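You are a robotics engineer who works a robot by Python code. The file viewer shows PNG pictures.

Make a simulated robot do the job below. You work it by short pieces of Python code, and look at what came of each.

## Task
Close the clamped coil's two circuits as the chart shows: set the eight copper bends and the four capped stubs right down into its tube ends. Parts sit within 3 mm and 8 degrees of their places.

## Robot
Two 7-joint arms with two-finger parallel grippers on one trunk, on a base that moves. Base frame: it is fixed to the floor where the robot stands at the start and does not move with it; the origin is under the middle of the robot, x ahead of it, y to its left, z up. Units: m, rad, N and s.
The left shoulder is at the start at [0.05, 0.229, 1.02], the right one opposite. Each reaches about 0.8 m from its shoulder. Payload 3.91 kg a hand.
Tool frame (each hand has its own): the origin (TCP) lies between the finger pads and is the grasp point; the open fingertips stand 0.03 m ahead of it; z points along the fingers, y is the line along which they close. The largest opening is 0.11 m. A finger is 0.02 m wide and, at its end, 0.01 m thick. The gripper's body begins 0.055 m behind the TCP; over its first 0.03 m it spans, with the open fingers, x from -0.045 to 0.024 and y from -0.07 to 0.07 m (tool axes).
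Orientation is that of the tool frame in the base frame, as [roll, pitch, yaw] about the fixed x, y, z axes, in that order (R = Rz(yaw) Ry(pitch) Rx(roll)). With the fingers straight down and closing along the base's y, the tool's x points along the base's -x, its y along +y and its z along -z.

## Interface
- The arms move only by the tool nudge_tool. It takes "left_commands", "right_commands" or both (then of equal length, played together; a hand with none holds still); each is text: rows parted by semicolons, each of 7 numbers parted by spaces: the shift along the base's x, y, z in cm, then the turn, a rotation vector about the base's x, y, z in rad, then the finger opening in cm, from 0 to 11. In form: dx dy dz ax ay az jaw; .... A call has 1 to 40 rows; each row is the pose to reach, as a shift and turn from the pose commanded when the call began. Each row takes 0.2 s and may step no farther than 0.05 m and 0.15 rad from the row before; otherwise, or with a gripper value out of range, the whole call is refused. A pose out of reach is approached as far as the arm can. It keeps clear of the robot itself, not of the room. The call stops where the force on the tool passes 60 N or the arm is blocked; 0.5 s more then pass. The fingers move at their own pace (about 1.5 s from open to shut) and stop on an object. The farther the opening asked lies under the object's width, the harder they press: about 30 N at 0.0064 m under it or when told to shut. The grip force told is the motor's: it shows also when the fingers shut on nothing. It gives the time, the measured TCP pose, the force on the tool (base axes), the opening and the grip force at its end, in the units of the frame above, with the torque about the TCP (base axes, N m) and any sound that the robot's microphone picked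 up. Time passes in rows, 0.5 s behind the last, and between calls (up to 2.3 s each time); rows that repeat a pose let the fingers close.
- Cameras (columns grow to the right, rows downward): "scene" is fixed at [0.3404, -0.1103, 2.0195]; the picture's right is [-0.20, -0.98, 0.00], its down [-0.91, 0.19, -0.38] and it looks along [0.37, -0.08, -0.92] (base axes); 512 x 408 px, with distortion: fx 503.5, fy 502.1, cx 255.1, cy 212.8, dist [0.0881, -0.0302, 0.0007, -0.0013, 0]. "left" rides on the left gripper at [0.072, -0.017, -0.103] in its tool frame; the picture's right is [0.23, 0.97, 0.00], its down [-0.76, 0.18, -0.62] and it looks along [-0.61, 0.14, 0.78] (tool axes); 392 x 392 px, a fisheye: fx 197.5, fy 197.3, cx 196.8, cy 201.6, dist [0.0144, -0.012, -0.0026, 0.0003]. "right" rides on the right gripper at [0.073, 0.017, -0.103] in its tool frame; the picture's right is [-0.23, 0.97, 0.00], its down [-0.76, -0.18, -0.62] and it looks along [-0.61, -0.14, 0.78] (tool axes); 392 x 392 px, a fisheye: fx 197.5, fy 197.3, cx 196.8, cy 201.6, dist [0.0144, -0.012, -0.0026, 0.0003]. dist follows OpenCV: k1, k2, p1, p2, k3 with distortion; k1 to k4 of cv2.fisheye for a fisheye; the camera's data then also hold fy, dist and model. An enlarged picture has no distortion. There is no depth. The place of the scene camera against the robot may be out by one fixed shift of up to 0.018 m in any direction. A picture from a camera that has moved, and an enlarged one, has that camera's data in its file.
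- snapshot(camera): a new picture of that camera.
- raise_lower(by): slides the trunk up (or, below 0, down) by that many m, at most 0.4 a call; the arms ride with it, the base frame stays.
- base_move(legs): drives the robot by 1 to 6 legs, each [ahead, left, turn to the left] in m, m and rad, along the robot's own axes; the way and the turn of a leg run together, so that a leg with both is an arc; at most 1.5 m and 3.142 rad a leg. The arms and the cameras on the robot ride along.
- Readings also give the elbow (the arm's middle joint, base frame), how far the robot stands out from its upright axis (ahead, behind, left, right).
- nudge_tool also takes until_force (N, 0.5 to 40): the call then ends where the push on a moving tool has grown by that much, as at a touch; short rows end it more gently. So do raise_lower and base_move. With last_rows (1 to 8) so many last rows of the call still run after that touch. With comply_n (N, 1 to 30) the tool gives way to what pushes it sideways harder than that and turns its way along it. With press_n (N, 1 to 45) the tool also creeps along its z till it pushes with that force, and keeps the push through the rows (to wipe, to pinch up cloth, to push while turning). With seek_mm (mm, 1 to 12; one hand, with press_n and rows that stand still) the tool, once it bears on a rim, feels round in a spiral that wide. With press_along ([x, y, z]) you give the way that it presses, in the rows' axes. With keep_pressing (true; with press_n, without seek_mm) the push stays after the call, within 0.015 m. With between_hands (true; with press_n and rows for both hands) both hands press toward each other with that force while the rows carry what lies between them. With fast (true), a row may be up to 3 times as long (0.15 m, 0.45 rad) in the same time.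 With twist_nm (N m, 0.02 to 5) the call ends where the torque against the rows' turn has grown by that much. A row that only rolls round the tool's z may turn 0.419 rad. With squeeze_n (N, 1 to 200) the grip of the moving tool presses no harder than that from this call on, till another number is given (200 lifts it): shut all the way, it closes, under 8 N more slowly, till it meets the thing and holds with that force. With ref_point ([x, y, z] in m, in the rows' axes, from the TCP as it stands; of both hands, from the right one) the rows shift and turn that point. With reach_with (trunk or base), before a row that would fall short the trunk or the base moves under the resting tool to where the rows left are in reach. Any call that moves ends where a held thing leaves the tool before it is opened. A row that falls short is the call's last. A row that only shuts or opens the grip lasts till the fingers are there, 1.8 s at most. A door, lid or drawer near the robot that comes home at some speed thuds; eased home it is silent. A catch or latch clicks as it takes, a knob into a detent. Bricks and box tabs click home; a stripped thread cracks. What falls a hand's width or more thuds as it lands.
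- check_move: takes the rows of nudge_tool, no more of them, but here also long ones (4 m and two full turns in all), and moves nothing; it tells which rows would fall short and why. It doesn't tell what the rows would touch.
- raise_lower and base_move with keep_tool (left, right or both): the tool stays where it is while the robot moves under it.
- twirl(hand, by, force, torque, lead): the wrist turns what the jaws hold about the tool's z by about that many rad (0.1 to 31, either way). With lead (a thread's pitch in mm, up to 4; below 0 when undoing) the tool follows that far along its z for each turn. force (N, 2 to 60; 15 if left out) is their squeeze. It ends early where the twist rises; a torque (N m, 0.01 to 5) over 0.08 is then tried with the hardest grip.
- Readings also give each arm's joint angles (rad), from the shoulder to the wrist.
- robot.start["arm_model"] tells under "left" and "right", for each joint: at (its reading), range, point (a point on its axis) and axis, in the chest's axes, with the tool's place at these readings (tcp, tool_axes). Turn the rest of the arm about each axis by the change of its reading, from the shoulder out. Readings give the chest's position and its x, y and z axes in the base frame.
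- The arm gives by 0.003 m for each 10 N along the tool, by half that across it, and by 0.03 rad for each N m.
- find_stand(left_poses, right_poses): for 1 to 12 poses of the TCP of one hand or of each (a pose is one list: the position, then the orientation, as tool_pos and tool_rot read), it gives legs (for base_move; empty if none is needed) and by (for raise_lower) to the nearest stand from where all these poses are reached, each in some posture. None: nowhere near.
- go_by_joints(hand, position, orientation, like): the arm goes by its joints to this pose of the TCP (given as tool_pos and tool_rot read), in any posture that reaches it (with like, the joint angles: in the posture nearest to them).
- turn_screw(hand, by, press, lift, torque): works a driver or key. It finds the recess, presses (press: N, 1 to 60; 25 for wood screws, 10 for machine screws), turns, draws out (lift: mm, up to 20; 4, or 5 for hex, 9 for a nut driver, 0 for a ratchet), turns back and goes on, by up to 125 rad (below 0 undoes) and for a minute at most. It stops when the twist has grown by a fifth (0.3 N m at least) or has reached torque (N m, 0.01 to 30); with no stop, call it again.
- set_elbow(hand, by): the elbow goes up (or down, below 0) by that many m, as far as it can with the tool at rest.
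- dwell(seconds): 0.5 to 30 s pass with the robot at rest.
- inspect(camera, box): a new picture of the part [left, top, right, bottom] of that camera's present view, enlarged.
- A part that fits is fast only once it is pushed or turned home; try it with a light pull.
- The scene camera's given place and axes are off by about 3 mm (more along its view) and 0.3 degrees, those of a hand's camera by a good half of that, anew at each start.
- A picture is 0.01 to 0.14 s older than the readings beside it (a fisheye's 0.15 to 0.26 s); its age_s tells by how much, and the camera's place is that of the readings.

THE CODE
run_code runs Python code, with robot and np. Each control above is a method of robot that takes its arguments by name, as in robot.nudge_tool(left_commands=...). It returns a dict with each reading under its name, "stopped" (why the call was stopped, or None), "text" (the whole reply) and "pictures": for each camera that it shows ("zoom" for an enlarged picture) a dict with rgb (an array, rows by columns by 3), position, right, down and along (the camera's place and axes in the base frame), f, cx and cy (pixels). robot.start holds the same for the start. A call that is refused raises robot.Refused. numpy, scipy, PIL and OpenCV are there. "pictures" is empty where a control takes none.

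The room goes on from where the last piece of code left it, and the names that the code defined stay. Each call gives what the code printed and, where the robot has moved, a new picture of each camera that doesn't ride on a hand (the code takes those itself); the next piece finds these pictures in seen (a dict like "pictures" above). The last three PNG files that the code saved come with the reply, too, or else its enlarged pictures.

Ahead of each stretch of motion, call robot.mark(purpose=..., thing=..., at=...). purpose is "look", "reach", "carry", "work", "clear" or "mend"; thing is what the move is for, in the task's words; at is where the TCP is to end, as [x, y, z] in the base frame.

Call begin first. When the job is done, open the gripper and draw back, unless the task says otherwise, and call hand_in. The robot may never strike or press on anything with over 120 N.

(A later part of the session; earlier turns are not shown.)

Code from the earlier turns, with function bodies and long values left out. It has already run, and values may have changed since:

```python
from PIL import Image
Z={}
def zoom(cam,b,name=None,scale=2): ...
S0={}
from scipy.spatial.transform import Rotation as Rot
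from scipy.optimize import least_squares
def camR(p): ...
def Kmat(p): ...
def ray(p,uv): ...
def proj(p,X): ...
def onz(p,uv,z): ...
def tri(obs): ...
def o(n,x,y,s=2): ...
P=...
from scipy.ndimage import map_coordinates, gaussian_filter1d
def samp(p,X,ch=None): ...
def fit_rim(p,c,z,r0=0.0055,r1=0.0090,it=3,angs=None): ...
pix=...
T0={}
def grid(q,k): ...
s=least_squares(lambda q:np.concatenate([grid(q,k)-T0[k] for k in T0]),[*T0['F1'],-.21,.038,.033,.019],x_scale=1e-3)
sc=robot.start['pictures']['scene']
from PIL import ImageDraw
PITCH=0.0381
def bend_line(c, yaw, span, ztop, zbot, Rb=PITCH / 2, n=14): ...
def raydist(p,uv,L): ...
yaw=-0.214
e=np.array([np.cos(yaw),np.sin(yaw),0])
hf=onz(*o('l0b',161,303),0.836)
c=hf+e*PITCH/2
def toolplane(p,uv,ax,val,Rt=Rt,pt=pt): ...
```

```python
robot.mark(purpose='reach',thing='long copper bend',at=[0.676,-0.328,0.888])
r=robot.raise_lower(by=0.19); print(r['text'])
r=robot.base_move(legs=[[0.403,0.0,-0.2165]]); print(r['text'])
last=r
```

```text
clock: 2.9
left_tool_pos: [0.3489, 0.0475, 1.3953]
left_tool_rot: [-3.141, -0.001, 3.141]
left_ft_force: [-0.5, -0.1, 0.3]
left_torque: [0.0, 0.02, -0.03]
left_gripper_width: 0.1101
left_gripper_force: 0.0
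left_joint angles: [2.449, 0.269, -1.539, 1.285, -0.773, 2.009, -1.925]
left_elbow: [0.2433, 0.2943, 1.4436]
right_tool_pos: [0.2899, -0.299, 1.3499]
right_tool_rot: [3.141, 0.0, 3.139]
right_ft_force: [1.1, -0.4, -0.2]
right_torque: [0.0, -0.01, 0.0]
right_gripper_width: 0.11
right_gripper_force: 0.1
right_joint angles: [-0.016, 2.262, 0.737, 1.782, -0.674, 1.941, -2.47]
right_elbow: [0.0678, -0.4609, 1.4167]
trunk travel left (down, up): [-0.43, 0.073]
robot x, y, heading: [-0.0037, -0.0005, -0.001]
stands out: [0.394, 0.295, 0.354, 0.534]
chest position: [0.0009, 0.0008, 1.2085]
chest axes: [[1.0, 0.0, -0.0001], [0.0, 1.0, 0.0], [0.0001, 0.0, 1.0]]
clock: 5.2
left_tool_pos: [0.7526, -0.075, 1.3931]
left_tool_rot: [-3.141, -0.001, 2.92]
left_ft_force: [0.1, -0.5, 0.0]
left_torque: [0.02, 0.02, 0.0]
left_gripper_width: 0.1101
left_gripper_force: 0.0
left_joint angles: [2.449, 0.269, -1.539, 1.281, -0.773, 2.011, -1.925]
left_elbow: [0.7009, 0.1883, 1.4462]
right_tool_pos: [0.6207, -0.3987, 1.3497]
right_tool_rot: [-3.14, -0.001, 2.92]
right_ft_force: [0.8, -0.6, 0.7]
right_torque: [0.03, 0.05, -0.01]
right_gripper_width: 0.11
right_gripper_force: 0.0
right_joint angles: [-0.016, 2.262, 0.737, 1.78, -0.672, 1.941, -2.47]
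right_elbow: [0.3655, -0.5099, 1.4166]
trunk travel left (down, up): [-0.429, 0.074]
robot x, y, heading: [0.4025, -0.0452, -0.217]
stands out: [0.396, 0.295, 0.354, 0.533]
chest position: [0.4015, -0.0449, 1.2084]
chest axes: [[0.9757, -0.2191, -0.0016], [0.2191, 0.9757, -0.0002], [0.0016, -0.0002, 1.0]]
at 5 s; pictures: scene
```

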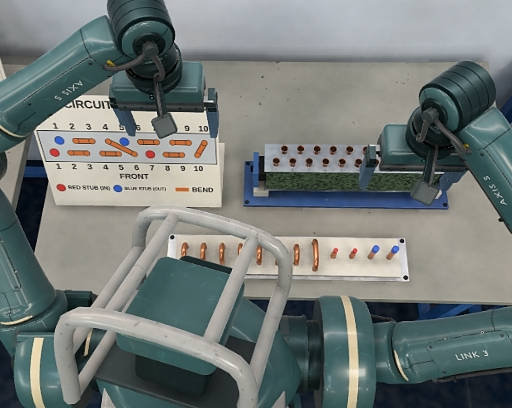

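```python
def snap(cam='right',name=None,scale=2.5):
    r=robot.snapshot(camera=cam); p=r['pictures'][cam]
    if name:
        Z[name]=p; im=Image.fromarray(p['rgb']); im.resize((int(im.width*scale),int(im.height*scale)),Image.BICUBIC).save(name+'.png')
    return p
p=snap('right','r1'); print({k:v for k,v in p.items() if k!='rgb'}); p=snap('left','l1')
R0=np.diag([-1.,1,-1])
def Rz(a): return Rot.from_euler('z',a).as_matrix()
def rows_txt(rows): return '; '.join(' '.join('%.4f'%v for v in r) for r in rows)
cur=np.array(last['right_tool_pos'])
def chk(wps):
    rows=[[*((np.array(w[:3])-cur)*100),0,0,w[3],3] for w in wps]
    print(robot.check_move(right_commands=rows_txt(rows))['text'])
chk([(0.65,-0.36,1.15,-1.57),(0.676,-0.328,0.95,-3.14),(0.676,-0.328,0.885,-3.14),(0.70,-0.35,1.05,-3.0),(0.862,-0.434,1.06,-2.09),(0.862,-0.434,1.03,-2.09),(0.862,-0.434,1.08,-2.09),(0.75,-0.1,1.05,-3.14),(0.747,-0.02,0.885,-3.14),(0.75,-0.1,1.05,-3.6),(0.897,-0.354,1.07,-4.71),(0.847,-0.58,1.03,-4.71),(0.64,-0.505,1.03,-3.14),(0.64,-0.505,0.9,-3.14)])
```

```text
{'position': array([ 0.5533, -0.3675,  1.4529]), 'right': array([0.435 , 0.9005, 0.001 ]), 'down': array([ 0.7047, -0.3411,  0.622 ]), 'along': array([ 0.5605, -0.2699, -0.7829]), 'f': 197.5, 'cx': 196.8, 'cy': 201.6, 'fy': 197.3, 'dist': array([ 0.0144, -0.012 , -0.0026,  0.0003]), 'model': 'fisheye', 'age_s': 0.249}
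right hand would fall short: row 8, 9, 10, 11 (row 8: joint 1, 2 at its end (1 is at the shoulder); short by 0.164 m and 0.489 rad; another posture of the arm reaches the last pose; with reach_with the robot looks for a place from which the rows are in reach)
at 5 s; pictures: scene, r1.png, l1.png
```

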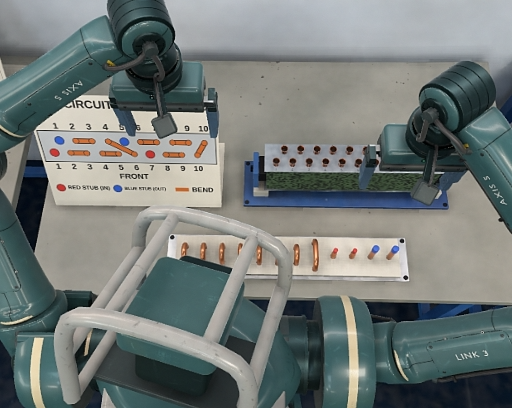

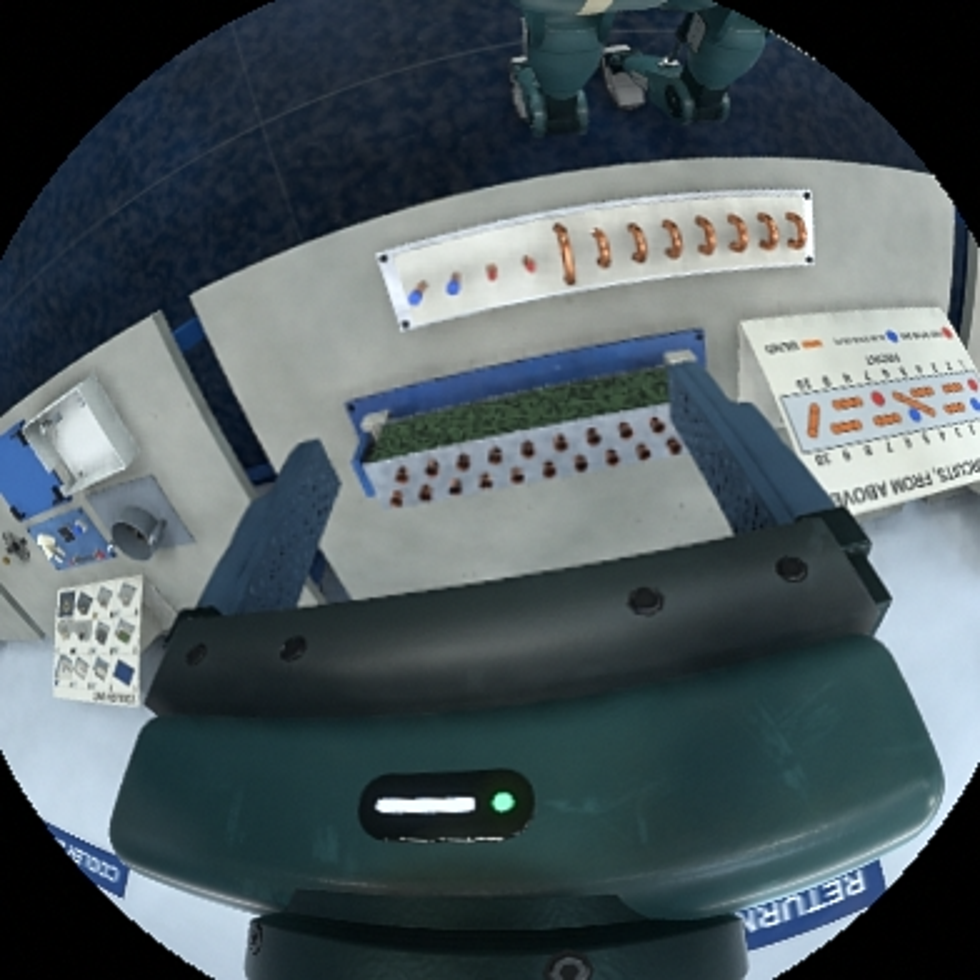

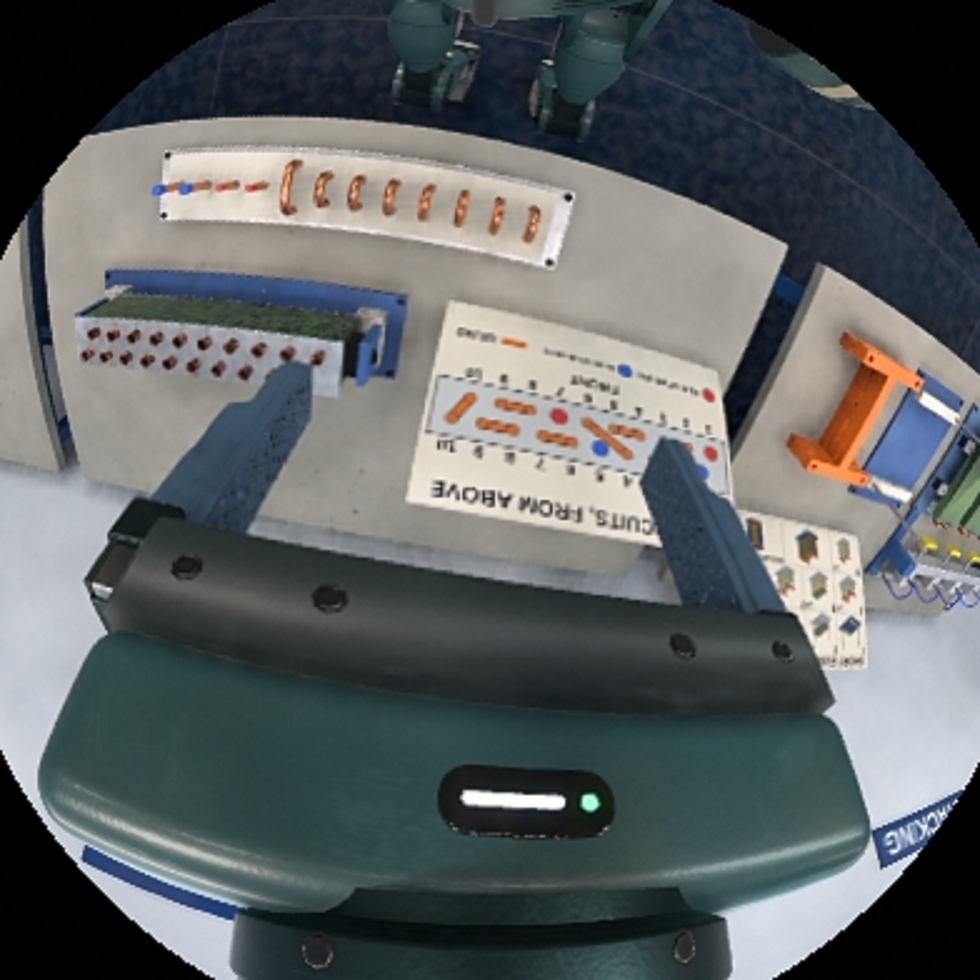

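```python
AM=robot.start['arm_model']
def fk(q,hand='right',full=False):
    m=AM[hand]; R=np.eye(3); t=np.zeros(3); pts=[]
    for i in range(7):
        pnt=np.array(m['point'][i]); ax=np.array(m['axis'][i]); ax=ax/np.linalg.norm(ax)
        pts.append(R@pnt+t)
        Ri=Rot.from_rotvec(ax*(q[i]-m['at'][i])).as_matrix()
        t=R@(pnt-Ri@pnt)+t; R=R@Ri
    P=R@np.array(m['tcp'])+t; RR=R@np.array(m['tool_axes']).T
    return (P,RR,pts) if full else (P,RR)
CP=np.array(last['chest position']); CR=np.array(last['chest axes']).T
P,RR=fk(last['right_joint angles']); print(CR@P+CP,last['right_tool_pos'])
def ik(pos,yaw,q0,hand='right',ez=None):
    rg=np.array(AM[hand]['range']); Pt=CR.T@(np.array(pos)-CP); Rt_=CR.T@Rz(yaw)@R0
    def f(q):
        P,RR,pts=fk(q,hand,True)
        return np.r_[(P-Pt)*10,Rot.from_matrix(RR@Rt_.T).as_rotvec()*3,(q-q0)*0.003,0 if ez is None else (pts[3][2]-ez)*1]
    s=least_squares(f,np.clip(q0,rg[:,0]+1e-3,rg[:,1]-1e-3),bounds=(rg[:,0],rg[:,1]))
    return s.x,np.linalg.norm(s.fun[:6]),fk(s.x,hand,True)[2][3]
TY=-0.2174
keys=[('long hi',(0.676,-0.328,0.96),-np.pi),('long',(0.676,-0.328,0.885),-np.pi),('b1',(0.747,-0.02,0.885),-np.pi),('b1hi',(0.76,-0.1,1.04),-np.pi),('s12',(0.64,-0.505,0.9),-np.pi),('s12hi',(0.66,-0.5,1.05),-np.pi),('plong',(0.862,-0.434,1.03),-2.09),('pB23',(0.897,-0.354,1.07),-4.71),('pB89',(0.847,-0.58,1.07),-4.71),('pB1',(0.909,-0.298,1.09),-3.14)]
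for ez in [-0.03,-0.08]:
    q=np.array([0.9,0.9,-0.3,1.7,0,1.4,1.0])
    for n,ps,y in keys:
        q,e_,el=ik(ps,TY+y,q,ez=ez); print(ez,n,q.round(2),round(e_,4),el.round(3))
```

```text
[ 0.6197 -0.3999  1.3491] [0.6207, -0.3987, 1.3497]
-0.03 long hi [ 1.39  1.07 -1.6   2.3  -1.76  1.49  1.23] 0.0 [ 0.213 -0.492 -0.03 ]
-0.03 long [ 1.44  1.   -1.93  2.21 -1.92  1.24  1.27] 0.0 [ 0.23 -0.48 -0.03]
-0.03 b1 [ 1.5  -0.09 -1.93  1.6  -1.66  1.23  1.72] 0.0 [ 0.356 -0.182 -0.03 ]
-0.03 b1hi [ 1.46  0.2  -1.39  1.83 -1.64  1.75  1.62] 0.0 [ 0.356 -0.271 -0.03 ]
-0.03 s12 [ 0.55  1.49 -0.92  2.05 -1.81  1.29  0.57] 0.0001 [ 0.083 -0.537 -0.03 ]
-0.03 s12hi [ 0.69  1.43 -0.51  2.08 -1.58  1.78  0.59] 0.0 [ 0.097 -0.535 -0.03 ]
-0.03 plong [ 1.42  0.79 -1.29  1.43 -1.7   1.72 -0.44] 0.0 [ 0.281 -0.435 -0.03 ]
-0.03 pB23 [ 1.43  0.54 -1.17  1.33 -1.77  1.86  2.3 ] 0.0 [ 0.324 -0.372 -0.03 ]
-0.03 pB89 [ 1.38  0.86 -1.02  1.1  -1.88  1.87  1.73] 0.0 [ 0.264 -0.452 -0.03 ]
-0.03 pB1 [ 1.44  0.38 -1.09  1.27 -1.83  1.94  0.81] 0.0 [ 0.343 -0.328 -0.03 ]
-0.08 long hi [ 1.05  1.04 -1.21  2.3  -1.83  1.66  1.19] 0.0 [ 0.202 -0.488 -0.08 ]
-0.08 long [ 1.09  1.03 -1.53  2.21 -1.99  1.42  1.2 ] 0.0 [ 0.207 -0.485 -0.08 ]
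-0.08 b1 [ 1.32 -0.04 -1.76  1.6  -1.83  1.41  1.69] 0.0 [ 0.348 -0.196 -0.08 ]
-0.08 b1hi [ 1.29  0.15 -1.22  1.83 -1.78  1.93  1.59] 0.0 [ 0.349 -0.258 -0.08 ]
-0.08 s12 [-0.04  1.33 -0.21  2.05 -1.91  1.46  0.52] 0.0 [ 0.066 -0.529 -0.08 ]
-0.08 s12hi [ 0.43  1.26 -0.15  2.08 -1.68  1.96  0.58] 0.0 [ 0.108 -0.523 -0.08 ]
-0.08 plong [ 1.19  0.7  -0.92  1.43 -1.93  1.91 -0.49] 0.0 [ 0.284 -0.417 -0.08 ]
-0.08 pB23 [ 1.29  0.46 -0.9   1.33 -1.98  2.01  2.25] 0.0016 [ 0.327 -0.353 -0.068]
-0.08 pB89 [ 1.22  0.76 -0.65  1.1  -2.15  2.01  1.66] 0.0019 [ 0.275 -0.433 -0.065]
-0.08 pB1 [ 1.37  0.34 -0.97  1.27 -1.94  2.01  0.78] 0.004 [ 0.344 -0.318 -0.049]
at 5 s; pictures: none, as the robot has not moved
```

```python
q0=np.array(last['right_joint angles'])
for z_,ez in [(1.06,-0.03),(1.06,0.0),(1.04,-0.03)]:
    q1,e_,el=ik((0.676,-0.328,z_),TY-np.pi,np.array([1.39,1.07,-1.6,2.3,-1.76,1.49,1.23]),ez=ez); print(q1,e_)
    for t in np.linspace(0,1,9):
        P,RR,pts=fk(q0+(q1-q0)*t,full=True); print('  ',(CR@P+CP).round(3),(CR@RR)[:,2].round(2),pts[3].round(2))
```

```text
[ 1.3507  1.0388 -1.159   2.3093 -1.5054  1.8085  1.2517] 3.3776136204441734e-06
   [ 0.62  -0.4    1.349] [-0.  0. -1.] [ 0.07 -0.46  0.21]
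   [ 0.603 -0.454  1.314] [ 0.03  0.05 -1.  ] [ 0.04 -0.49  0.17]
   [ 0.593 -0.488  1.267] [ 0.03  0.1  -0.99] [ 0.03 -0.51  0.12]
   [ 0.595 -0.498  1.214] [ 0.03  0.16 -0.99] [ 0.03 -0.53  0.07]
   [ 0.609 -0.488  1.164] [ 0.01  0.2  -0.98] [ 0.05 -0.54  0.03]
   [ 0.629 -0.459  1.123] [-0.02  0.21 -0.98] [ 0.09 -0.54 -0.01]
   [ 0.65  -0.417  1.094] [-0.04  0.18 -0.98] [ 0.13 -0.53 -0.03]
   [ 0.667 -0.371  1.073] [-0.04  0.11 -0.99] [ 0.17 -0.51 -0.04]
   [ 0.676 -0.328  1.06 ] [ 0.  0. -1.] [ 0.22 -0.49 -0.03]
[ 1.548   1.0692 -1.3798  2.3093 -1.4646  1.704   1.2426] 2.3079327897400127e-06
   [ 0.62  -0.4    1.349] [-0.  0. -1.] [ 0.07 -0.46  0.21]
   [ 0.602 -0.455  1.315] [ 0.04  0.05 -1.  ] [ 0.04 -0.49  0.17]
   [ 0.593 -0.489  1.267] [ 0.06  0.12 -0.99] [ 0.02 -0.51  0.12]
   [ 0.597 -0.498  1.214] [ 0.06  0.18 -0.98] [ 0.03 -0.53  0.07]
   [ 0.613 -0.485  1.164] [ 0.04  0.23 -0.97] [ 0.05 -0.54  0.03]
   [ 0.635 -0.453  1.124] [ 0.01  0.25 -0.97] [ 0.08 -0.54 -0.  ]
   [ 0.656 -0.41   1.095] [-0.01  0.21 -0.98] [ 0.13 -0.53 -0.02]
   [ 0.67  -0.365  1.075] [-0.02  0.13 -0.99] [ 0.17 -0.51 -0.02]
   [ 0.676 -0.328  1.06 ] [ 0.  0. -1.] [ 0.22 -0.49  0.  ]
[ 1.3544  1.0569 -1.2431  2.3176 -1.5562  1.7437  1.241 ] 2.740921730739133e-06
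   [ 0.62  -0.4    1.349] [-0.  0. -1.] [ 0.07 -0.46  0.21]
   [ 0.605 -0.456  1.312] [ 0.03  0.04 -1.  ] [ 0.04 -0.49  0.17]
   [ 0.596 -0.49   1.262] [ 0.03  0.1  -0.99] [ 0.03 -0.51  0.12]
   [ 0.598 -0.502  1.207] [ 0.03  0.15 -0.99] [ 0.03 -0.53  0.07]
   [ 0.612 -0.491  1.154] [ 0.01  0.19 -0.98] [ 0.05 -0.54  0.03]
   [ 0.632 -0.461  1.111] [-0.02  0.2  -0.98] [ 0.08 -0.54 -0.01]
   [ 0.653 -0.418  1.078] [-0.04  0.17 -0.98] [ 0.12 -0.53 -0.03]
   [ 0.669 -0.371  1.056] [-0.03  0.1  -0.99] [ 0.17 -0.51 -0.04]
   [ 0.676 -0.328  1.04 ] [ 0.  0. -1.] [ 0.22 -0.49 -0.03]
at 5 s; pictures: none, as the robot has not moved
```

```python
def tag(p):
    p['tp']=np.array(last['right_tool_pos']); p['tR']=Rot.from_euler('xyz',last['right_tool_rot']).as_matrix(); return p
_zoom,_snap=zoom,snap
def zoom(cam,b,name=None,scale=2): return tag(_zoom(cam,[int(round(v)) for v in b],name,scale))
def snap(cam='right',name=None,scale=2.5): return tag(_snap(cam,name,scale))
tag(Z['r1'])
zoom('right',[140,155,210,225],'r1coilR');zoom('right',[208,140,278,210],'r1coilL');zoom('right',[145,75,240,145],'r1trayR');zoom('right',[235,60,330,130],'r1trayL')
def eul(yaw): return [float(v) for v in Rot.from_matrix(Rz(yaw)@R0).as_euler('xyz')]
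robot.mark(purpose='reach',thing='long copper bend',at=[0.676,-0.328,0.888])
last=robot.go_by_joints(hand='right',position=[0.676,-0.328,1.03],orientation=eul(TY-np.pi),like=[1.38,1.06,-1.31,2.32,-1.57,1.70,1.24]); print(last['text'])
p=snap('right','r2')
```

```text
clock: 9.9
left_tool_pos: [0.7516, -0.0739, 1.3956]
left_tool_rot: [-3.141, 0.001, 2.92]
left_ft_force: [-0.1, -0.5, 0.0]
left_torque: [0.0, 0.0, -0.01]
left_gripper_width: 0.1101
left_gripper_force: 0.0
left_joint angles: [2.447, 0.269, -1.538, 1.283, -0.775, 2.011, -1.925]
left_elbow: [0.7036, 0.1847, 1.4424]
right_tool_pos: [0.6758, -0.3282, 1.0305]
right_tool_rot: [-3.14, 0.001, -0.222]
right_ft_force: [0.9, 0.5, 0.0]
right_torque: [0.02, 0.0, -0.03]
right_gripper_width: 0.11
right_gripper_force: 0.1
right_joint angles: [1.393, 1.07, -1.332, 2.318, -1.576, 1.688, 1.239]
right_elbow: [0.5012, -0.5696, 1.1855]
trunk travel left (down, up): [-0.429, 0.074]
robot x, y, heading: [0.4029, -0.0453, -0.215]
stands out: [0.431, 0.295, 0.354, 0.553]
chest position: [0.4004, -0.0449, 1.2093]
chest axes: [[0.9758, -0.2188, 0.0], [0.2188, 0.9758, 0.0], [0.0, 0.0, 1.0]]
at 10 s; pictures: scene, r1trayR.png, r1trayL.png, r2.png
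```

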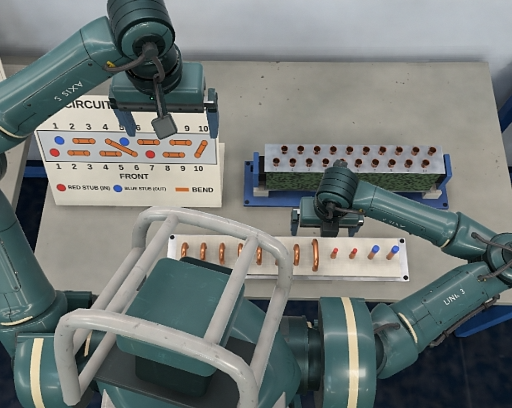

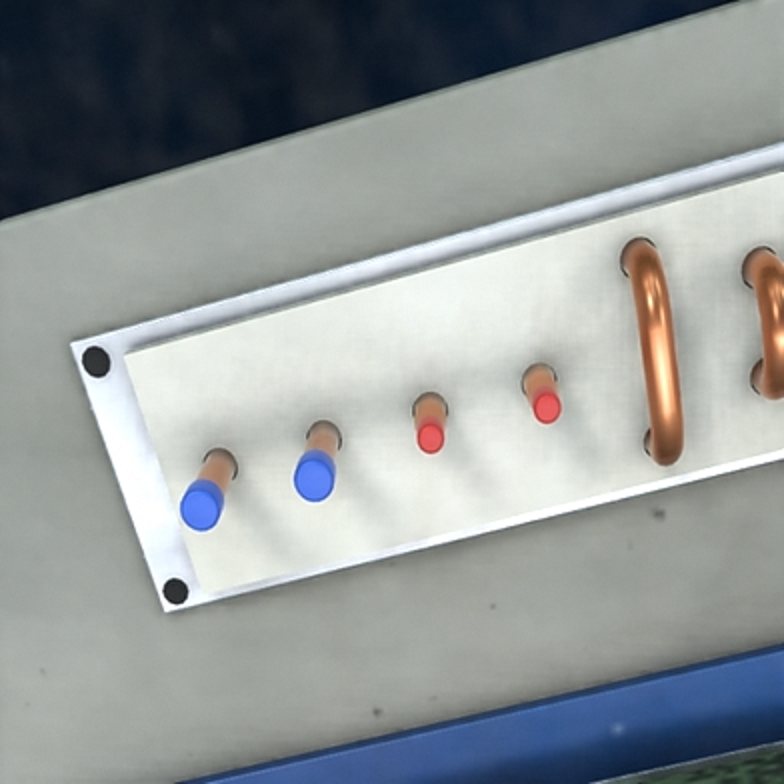

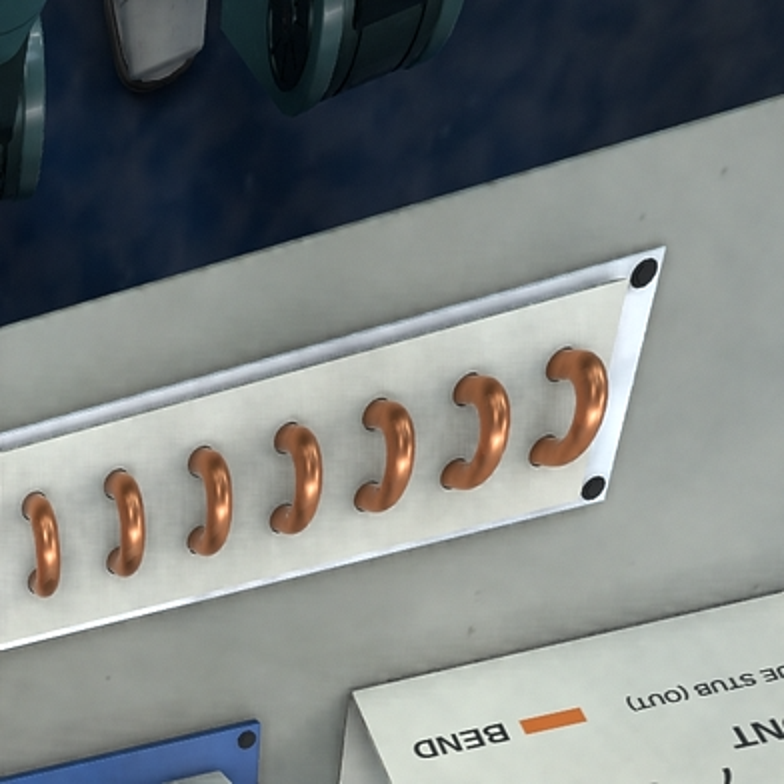

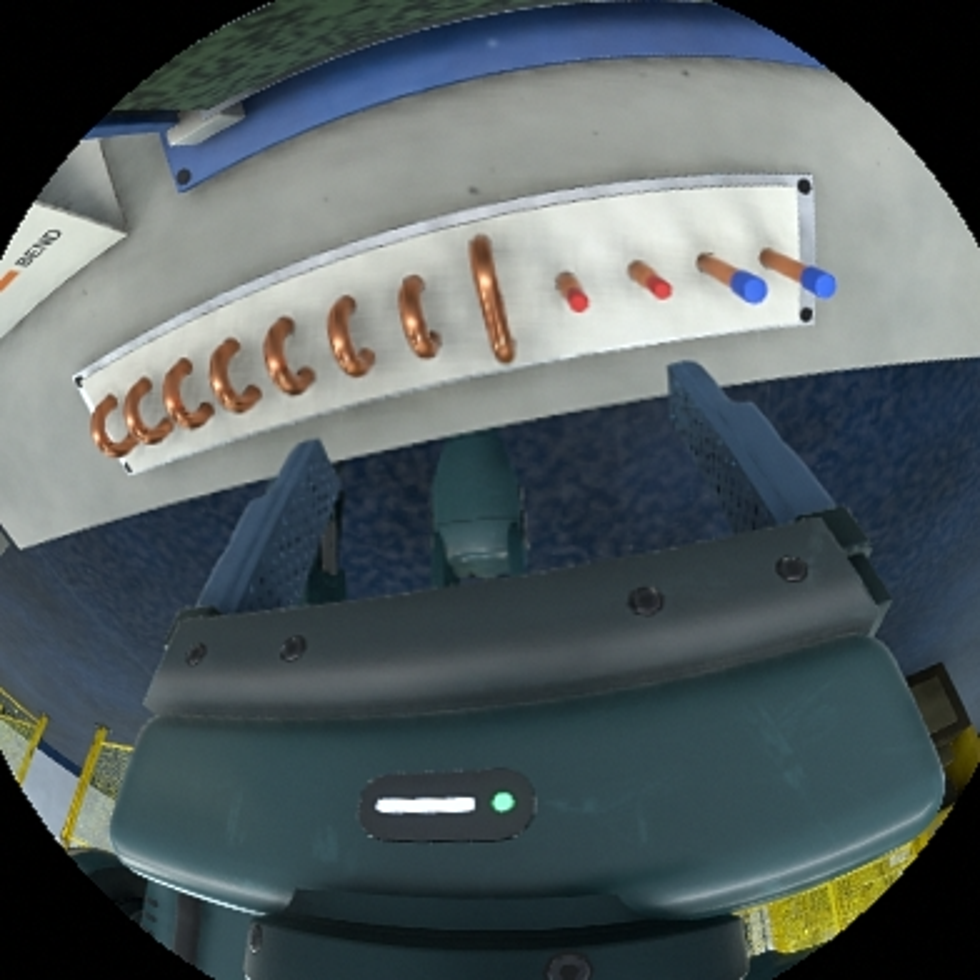

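```python
def zoom_at(X,half,name=None,cam='right',base=None,scale=2):
    b=base if base is not None else snap(cam)
    u,v=proj(b,X)[0]; return zoom(cam,[u-half,v-half,u+half,v+half],name,scale)
zoom('right',[150,80,225,155],'r2a');zoom('right',[75,105,155,185],'r2b');zoom('right',[22,130,92,200],'r2c');zoom('right',[210,75,280,145],'r2d');zoom('right',[270,65,340,135],'r2e')
zoom('right',[250,130,316,196],'r2f1');zoom('right',[88,165,154,231],'r2f2')
for n in ['r2a','r2f1','r2f2']:
    Image.fromarray(Z[n]['rgb']).resize((1176,1176),Image.BICUBIC).save(n+'x.png')
for n in ['r1','r2']:
    p=Z[n]; print(p['tR'].T@(p['position']-p['tp']),'\n',p['tR'].T@camR(p))
```

```text
[ 0.0727  0.0155 -0.1032] 
 [[-0.2264 -0.7619 -0.6069]
 [ 0.974  -0.1789 -0.1389]
 [-0.0028 -0.6226  0.7826]]
[ 0.0729  0.0169 -0.1034] 
 [[-0.2267 -0.7625 -0.606 ]
 [ 0.974  -0.1775 -0.1409]
 [-0.0001 -0.6222  0.7829]]
at 10 s; pictures: r2ax.png, r2f1x.png, r2f2x.png
```

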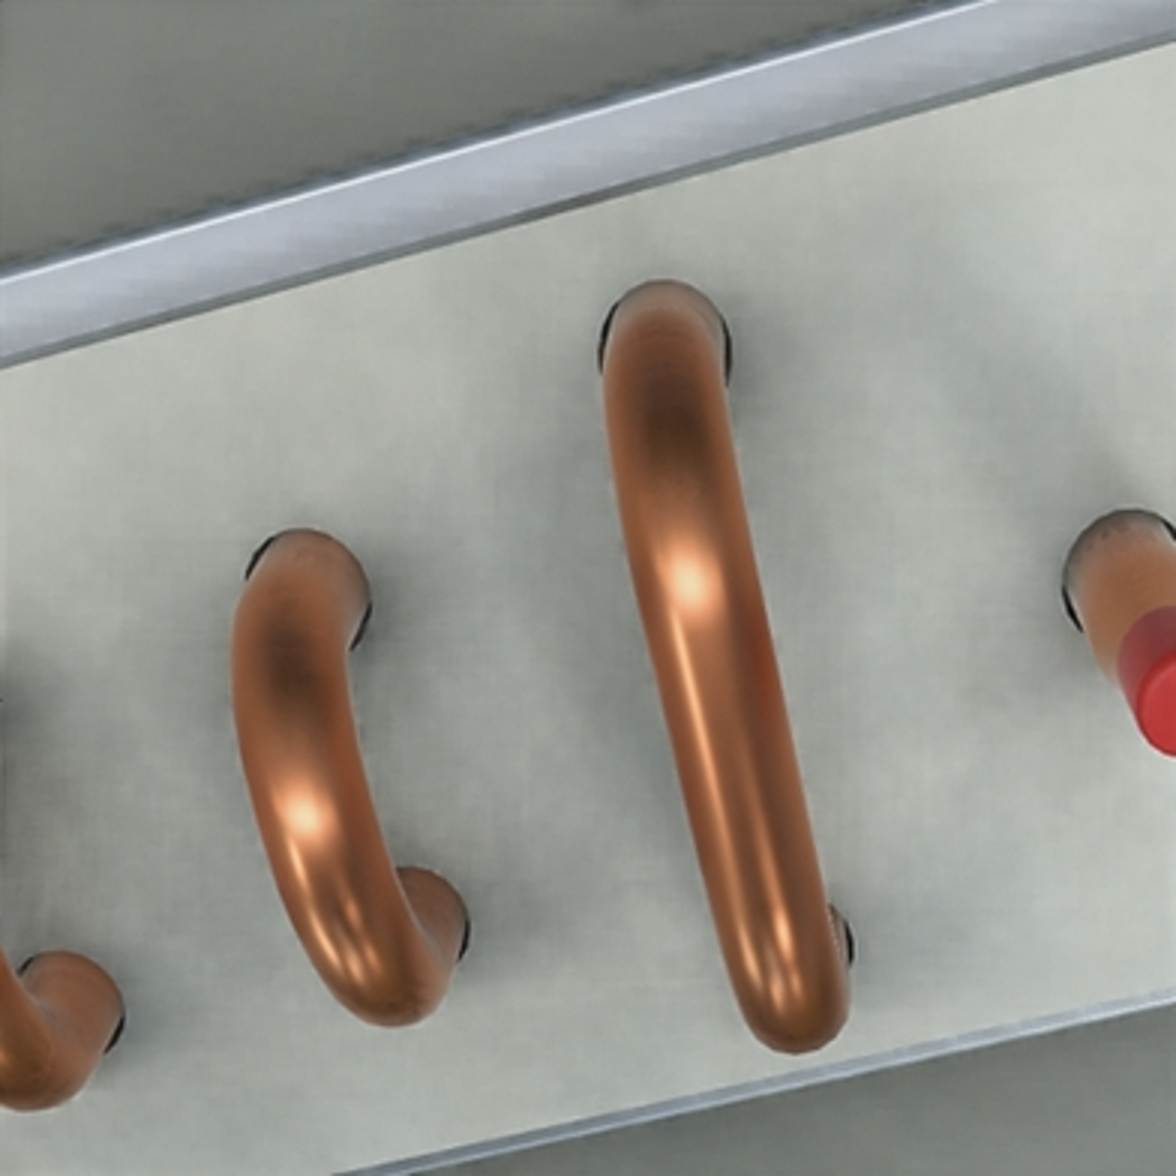

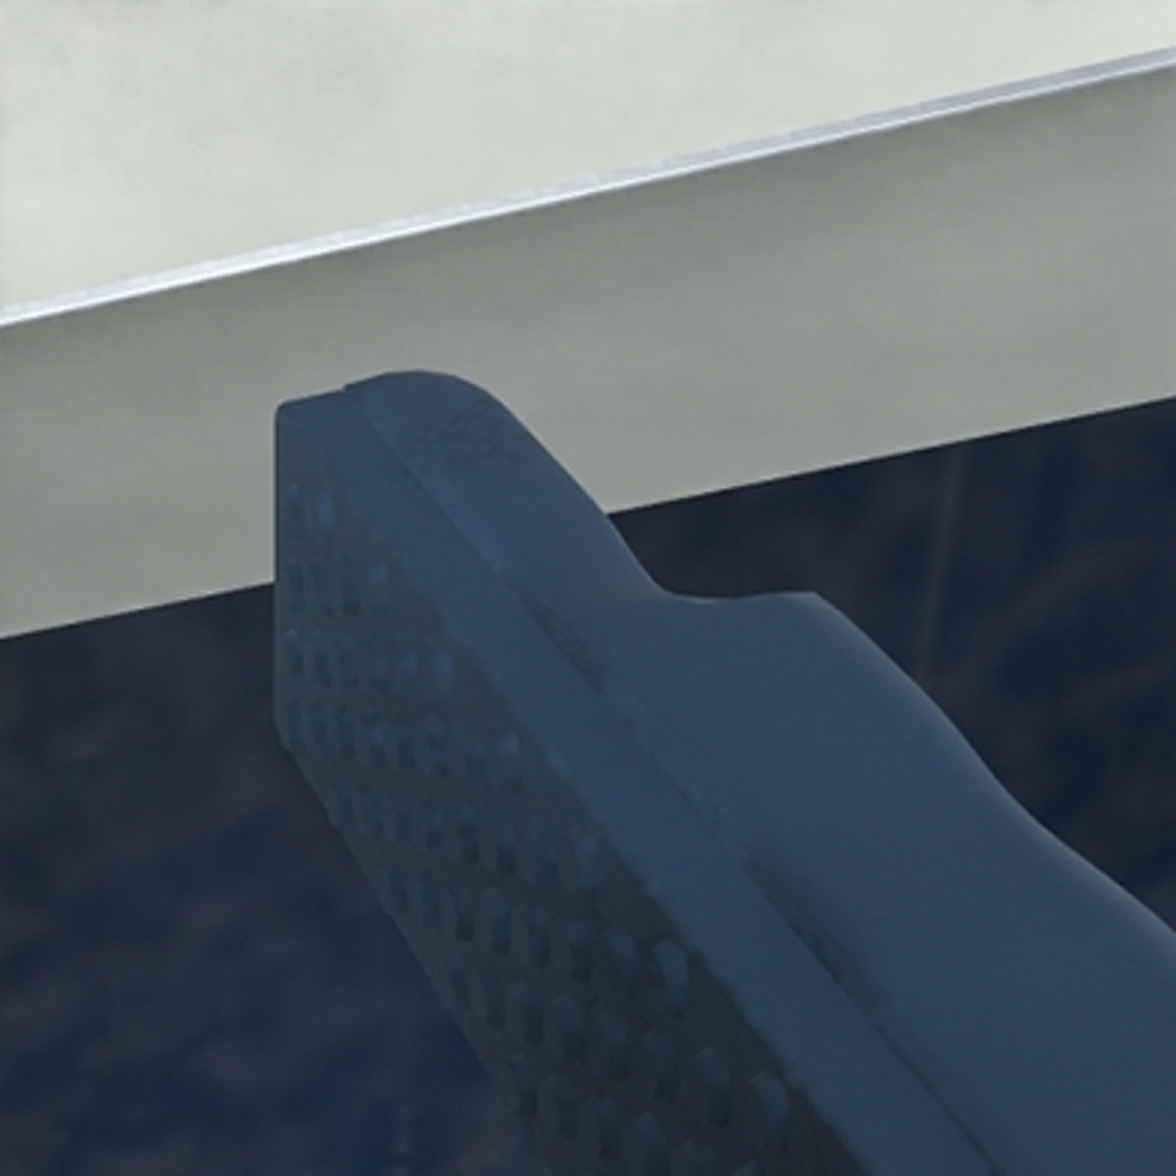

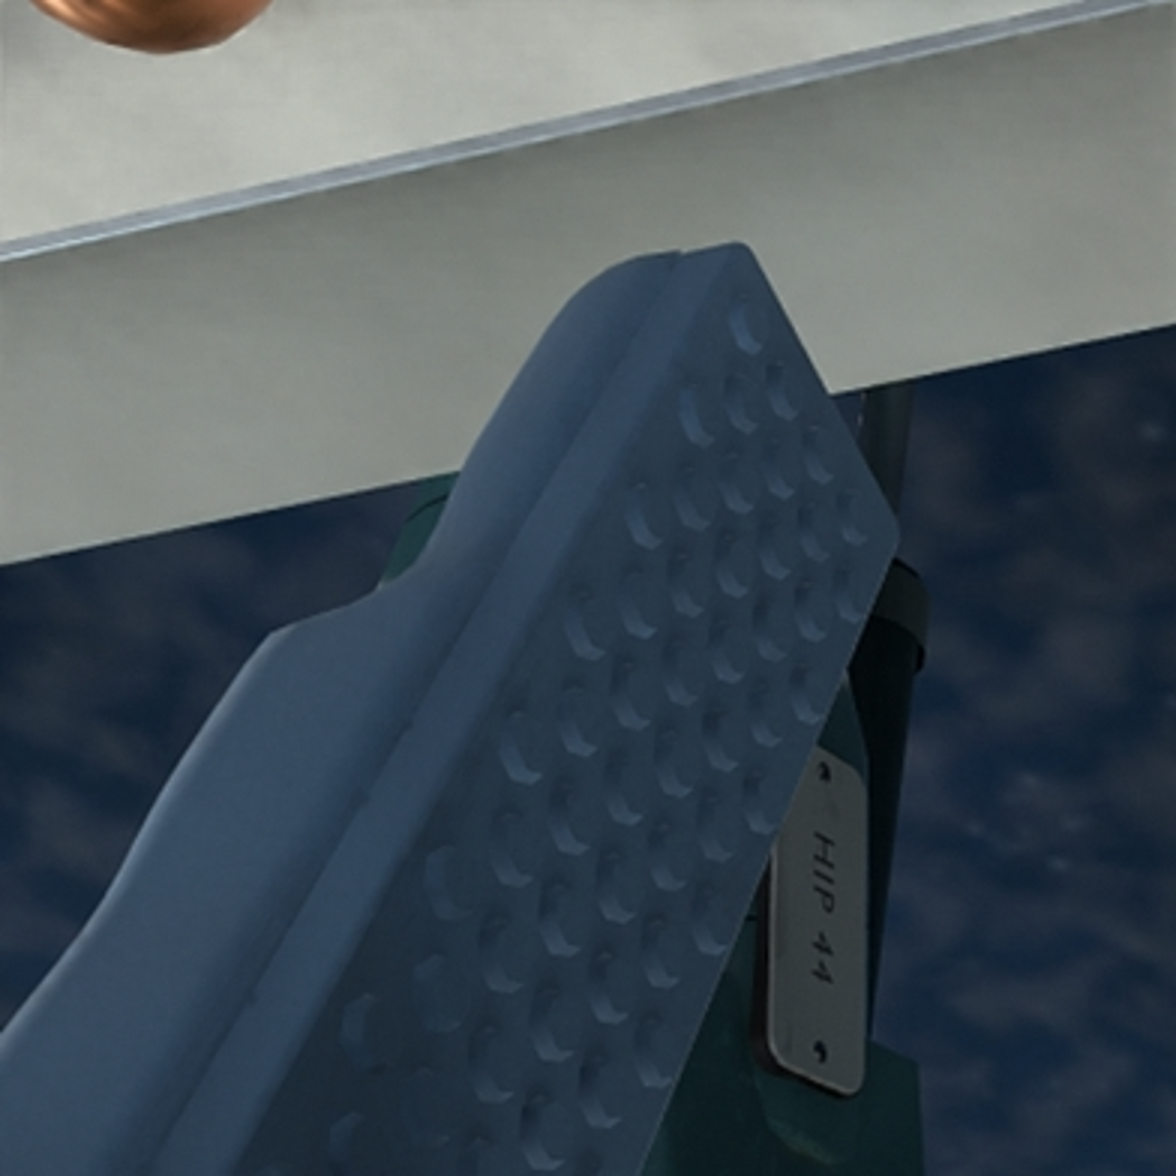

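```python
def orth(M):
    U,_,Vt=np.linalg.svd(M); return U@Vt
MP=np.array([0.0725,0.0169,-0.1032])
MR=orth(np.array([[-0.2267,-0.7615,-0.6072],[0.974,-0.1773,-0.1413],[0,-0.6234,0.7819]]))
def cray(p,uv):
    d=np.atleast_2d(ray(p,uv)); return d@camR(p)
def withpose(p,C):
    q=dict(p); q['position']=C[0]; q['right'],q['down'],q['along']=C[1].T; return q
def segdist(o_,D,L):
    V=(L-o_)[None]-((L-o_)@D.T).T[...,None]*D[:,None]
    A=V[:,:-1];B=V[:,1:]-A; t=np.clip(-(A*B).sum(2)/np.maximum((B*B).sum(2),1e-18),0,1)
    return np.linalg.norm(A+B*t[...,None],axis=2).min(1)
def sampuv(p,uv):
    im=p['rgb'].astype(float); return np.stack([map_coordinates(im[...,c],[uv[...,1],uv[...,0]],order=1,cval=np.nan) for c in range(3)],-1)
def sil_edges(p,L,r,w=0.002,others=(),keep=None,minc=0.12):
    o_=p['position']; Tn=np.gradient(L,axis=0); ok=np.linalg.norm(Tn,axis=1)>1e-6
    if keep is not None: ok&=keep
    out=[]
    for X,t in zip(L[ok],Tn[ok]):
        v=X-o_; n=np.cross(t,v); n/=np.linalg.norm(n)
        for sg in (1,-1):
            Xs=X+sg*n*r; d=(Xs-o_)/np.linalg.norm(Xs-o_)
            if d@p['along']<0.1: continue
            Xo=X+sg*n*(r+w); do=(Xo-o_)/np.linalg.norm(Xo-o_)
            if segdist(o_,do[None],L)[0]<r+w*0.8: continue
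            if any(segdist(o_,do[None],M)[0]<r+0.001 for M in others): continue
            uv=proj(p,Xs+sg*np.outer(np.linspace(-w,w,61),n)); I=sampuv(p,uv)
            if np.isnan(I).any(): continue
            c=(I[:,0]-I[:,2])/(I[:,0]+I[:,2]+10)
            if c[:8].mean()-c[-8:].mean()<minc or c[-8:].mean()>0.13: continue
            px=np.linalg.norm(uv[1]-uv[0]); k=gaussian_filter1d(c,max(1,1/px),order=1).argmin()
            g=abs(gaussian_filter1d(I@[.3,.59,.11],max(1,0.6/px),order=1)); h=int(1.5/px)+1
            a=max(k-h,0); k2=a+g[a:k+h+1].argmax()
            if g[k2]/px>6: k=k2
            if 2<k<58: out.append(uv[k])
    return np.array(out).reshape(-1,2)
def rim_edges(p,c,r,w=0.0012,angs=None):
    a=np.linspace(0,2*np.pi,36,endpoint=False) if angs is None else angs; rs=np.linspace(r-w,r+w,61)
    X=np.stack([c[0]+np.outer(np.cos(a),rs),c[1]+np.outer(np.sin(a),rs),np.full((len(a),61),c[2])],-1)
    uv=proj(p,X.reshape(-1,3)).reshape(len(a),61,2); I=sampuv(p,uv)@[.3,.59,.11]; ok=~np.isnan(I).any(1)
    k=gaussian_filter1d(np.nan_to_num(I),2,axis=1,order=1).argmax(1); ok&=(k>2)&(k<58)
    return uv[np.arange(len(a)),k][ok]
W=dict(tray=np.array([0.6765,-0.3285,0.867,-0.2174,0.045]),coil=np.array([0.8806,-0.273,0.978,-0.2174]),dim=np.array([0.0381,0.00635,0.0077]),he=np.zeros(6))
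def tray_c(i,W_=None):
    t=(W_ or W)['tray']; return np.array([t[0],t[1],t[2]])+np.array([np.sin(t[3]),-np.cos(t[3]),0])*(i-8)*t[4]
def tray_line(i,W_=None):
    w=W_ or W; c=tray_c(i,w); P_=w['dim'][0]
    return bend_line(c,w['tray'][3],P_*(3**.5 if i==8 else 1),c[2],c[2]-0.031,P_/2)
def tube(k,W_=None):
    w=W_ or W; q=w['coil']; P_=w['dim'][0]
    return np.r_[grid(np.array([q[0],q[1],q[3],P_,P_*3**.5/2,P_/2]),k),q[2]]
V={}
def addview(n,p,kind): V[n]=dict(kind=kind,pos=np.array(p['position']),R=camR(p),obs=[]); W['v'+n]=np.zeros(6)
def toolpose(n,W_=None):
    w=W_ or W; v=V[n]; d=w['v'+n]; R=v['R']@MR.T; P=v['pos']-R@MP
    return P+d[:3],Rot.from_rotvec(d[3:]).as_matrix()@R
def mount(W_=None):
    h=(W_ or W)['he']; return MP+h[:3],Rot.from_rotvec(h[3:]).as_matrix()@MR
def campose(n,W_=None):
    w=W_ or W; v=V[n]; d=w['v'+n]
    if v['kind']=='scene': return v['pos']+d[:3],Rot.from_rotvec(d[3:]).as_matrix()@v['R']
    P,R=toolpose(n,w); m,M=mount(w); return P+R@m,R@M
FING=[(cray(*o('r2f1',276,405,3))[0],(1,1)),(cray(*o('r2f1',276,742,3))[0],(-1,1)),(cray(*o('r2f2',745,238,3))[0],(1,-1)),(cray(*o('r2f2',902,535,3))[0],(-1,-1))]
W['fing']=np.array([0.01,0.055,0.03])
def obs_res(n,w):
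    o_,R=campose(n,w); out=[]
    for kind,k,D in V[n]['obs']:
        D=D@R.T
        if kind=='bend': out.append(segdist(o_,D,tray_line(k,w))-w['dim'][1])
        elif kind=='rim':
            c=tube(k,w); X=o_+D*((c[2]-o_[2])/D[:,2])[:,None]; e=np.linalg.norm(X-c,axis=1); out.append(e-np.median(e))
    return out
def bundle(views,free,verbose=True):
    keys=list(free)+['v'+n for n in views]; sz=[len(W[k]) for k in keys]
    def un(x):
        w=dict(W); i=0
        for k,s_ in zip(keys,sz): w[k]=x[i:i+s_]; i+=s_
        return w
    def f(x):
        w=un(x); res=[]
        for n in views:
            rr=obs_res(n,w)
            if rr:
                e=np.concatenate(rr)/0.00015; res.append(np.sign(e)*np.sqrt(np.log1p(e*e))*0.5)
            res.append(w['v'+n]/(np.r_[[0.01]*3,[0.005]*3] if V[n]['kind']=='scene' else np.r_[[0.0005]*3,[0.001]*3]))
        res.append(w['he']/np.r_[[0.002]*3,[0.003]*3]); m,M=mount(w)
        for d,(sx,sy) in FING:
            X=w['fing']*[sx,sy,1]-m; dd=M@d; res.append((X-dd*(X@dd))/0.00015)
        res.append((w['fing']-[0.01,0.055,0.03])/[0.0005,0.0002,0.001]); res.append([(w['dim'][2]-0.0077)/0.001])
        return np.concatenate(res)
    s=least_squares(f,np.concatenate([W[k] for k in keys]),x_scale=1e-3,max_nfev=25); W.update(un(s.x))
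    if verbose:
        for k in keys: print(k,(W[k]*1000).round(2))
        for n in views:
            rr=obs_res(n,W)
            if rr: e=np.concatenate(rr); print(n,len(e),'med mm',round(np.median(abs(e))*1000,3))
def collect(n,names,bends=(),rims=(),w=0.002):
    V[n]['obs']=[]
    for nm in names:
        p=withpose(Z[nm],campose(n))
        for i in bends:
            L=tray_line(i); uv=sil_edges(p,L,W['dim'][1],w,[tray_line(j) for j in bends if abs(j-i)==1],keep=L[:,2]>L[0,2]+0.006)[::2]
            if len(uv)>3: V[n]['obs'].append(('bend',i,cray(p,uv)))
        for k in rims:
            c=tube(k); u,v=proj(p,c)[0]; H,Wd=p['rgb'].shape[:2]; rp=p['f']*0.009/((c-p['position'])@p['along'])
            if rp<0 or not(rp<u<Wd-rp and rp<v<H-rp): continue
            c2,r2,_=fit_rim(p,c,c[2]); uv=rim_edges(p,[*c2,c[2]],r2,0.0008)
            if len(uv)>10: V[n]['obs'].append(('rim',k,cray(p,uv)))
addview('s',Z['coilL'],'scene'); addview('1',Z['r1'],'hand'); addview('2',Z['r2'],'hand')
ALL=list(pix); B8=range(1,9)
import time; t0=time.time()
for w_ in (0.0035,0.0015):
    collect('s',['coilL','coilR','trayL','trayM'],B8,ALL,w_); collect('1',['r1coilR','r1coilL','r1trayR','r1trayL'],B8,ALL,w_); collect('2',['r2a','r2b','r2c'],B8,(),w_)
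    bundle(['s','1','2'],['tray','coil','dim','he','fing']); print(time.time()-t0)
```

```text
tray [ 675.99 -329.43  870.34 -219.54   44.32]
coil [ 872.94 -273.37  984.39 -217.14]
dim [37.46  6.04  7.7 ]
he [ 0.37 -0.09  0.59  0.5   2.6   0.15]
fing [ 9.91 55.25 29.68]
vs [  3.96 -10.31 -18.     3.49  -0.53   2.2 ]
v1 [-0.08  1.06 -0.06  0.21  0.07 -0.24]
v2 [ 0.07 -1.04  0.11 -0.18 -0.17  0.39]
s 970 med mm 0.068
1 751 med mm 0.591
2 305 med mm 0.098
13.381118774414062
tray [ 676.16 -329.48  870.88 -218.92   44.26]
coil [ 871.78 -273.31  986.04 -217.49]
dim [37.36  5.99  7.7 ]
he [ 0.39 -0.12  0.55  0.35  2.62  0.05]
fing [ 9.92 55.26 29.67]
vs [  3.73 -10.4  -19.43   3.41  -1.09   1.86]
v1 [-0.1   1.06 -0.06  0.65 -0.02 -0.61]
v2 [ 0.1  -1.04  0.11  0.25 -0.27  0.78]
s 965 med mm 0.069
1 737 med mm 0.426
2 317 med mm 0.114
26.139849424362183
at 10 s; pictures: none, as the robot has not moved
```

```python
for n in ['r1','r1coilR','r1trayL','r2','r2a']: print(n,Z[n]['position'],Z[n]['along'],Z[n]['right'],Z[n]['f'],Z[n]['cx'],Z[n]['cy'])
def circ(c,r,n=40):
    a=np.linspace(0,2*np.pi,n); return np.array(c)+np.c_[np.cos(a),np.sin(a),0*a]*r
def sil_pts(p,L,r):
    Tn=np.gradient(L,axis=0); ok=np.linalg.norm(Tn,axis=1)>1e-6; n=np.cross(Tn[ok],L[ok]-p['position']); n/=np.linalg.norm(n,axis=1)[:,None]
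    return np.r_[L[ok]+n*r,L[ok]-n*r]
def overlay(nm,n,extra=(),bends=(),rims=(),s=3):
    p=withpose(Z[nm],campose(n)); im=Image.fromarray(p['rgb']); im=im.resize((im.width*s,im.height*s),Image.BICUBIC); d=ImageDraw.Draw(im)
    def dots(X,col):
        for u,v in proj(p,X): u=(u+.5)*s-.5;v=(v+.5)*s-.5; d.ellipse([u-1,v-1,u+1,v+1],fill=col)
    for i in bends: dots(sil_pts(p,tray_line(i),W['dim'][1]),'lime')
    for k in rims: dots(circ(tube(k),W['dim'][2]),'lime')
    for kind,k,D in V[n]['obs']: dots(p['position']+D@camR(p).T,'cyan')
    for X in extra: dots(X,'yellow')
    im.save(nm+'_o.png')
overlay('r1coilR','1',rims=ALL);overlay('r1coilL','1',rims=ALL);overlay('r1trayL','1',bends=B8)
```

```text
r1 [ 0.5533 -0.3675  1.4529] [ 0.5605 -0.2699 -0.7829] [0.435  0.9005 0.001 ] 197.5 196.8 201.6
r1coilR [ 0.5533 -0.3675  1.4529] [ 0.5605 -0.2699 -0.7829] [0.435  0.9005 0.001 ] 1061.1 319.3 262.1
r1trayL [ 0.5533 -0.3675  1.4529] [ 0.5605 -0.2699 -0.7829] [0.435  0.9005 0.001 ] 474.7 -97.4 547.2
r2 [ 0.7433 -0.3609  1.1338] [-0.5606  0.2723 -0.782 ] [-0.4356 -0.9002 -0.0012] 197.5 196.8 201.6
r2a [ 0.7433 -0.3609  1.1338] [-0.5606  0.2723 -0.782 ] [-0.4356 -0.9002 -0.0012] 815.7 241.7 588.0
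at 10 s; pictures: r1coilR_o.png, r1coilL_o.png, r1trayL_o.png
```

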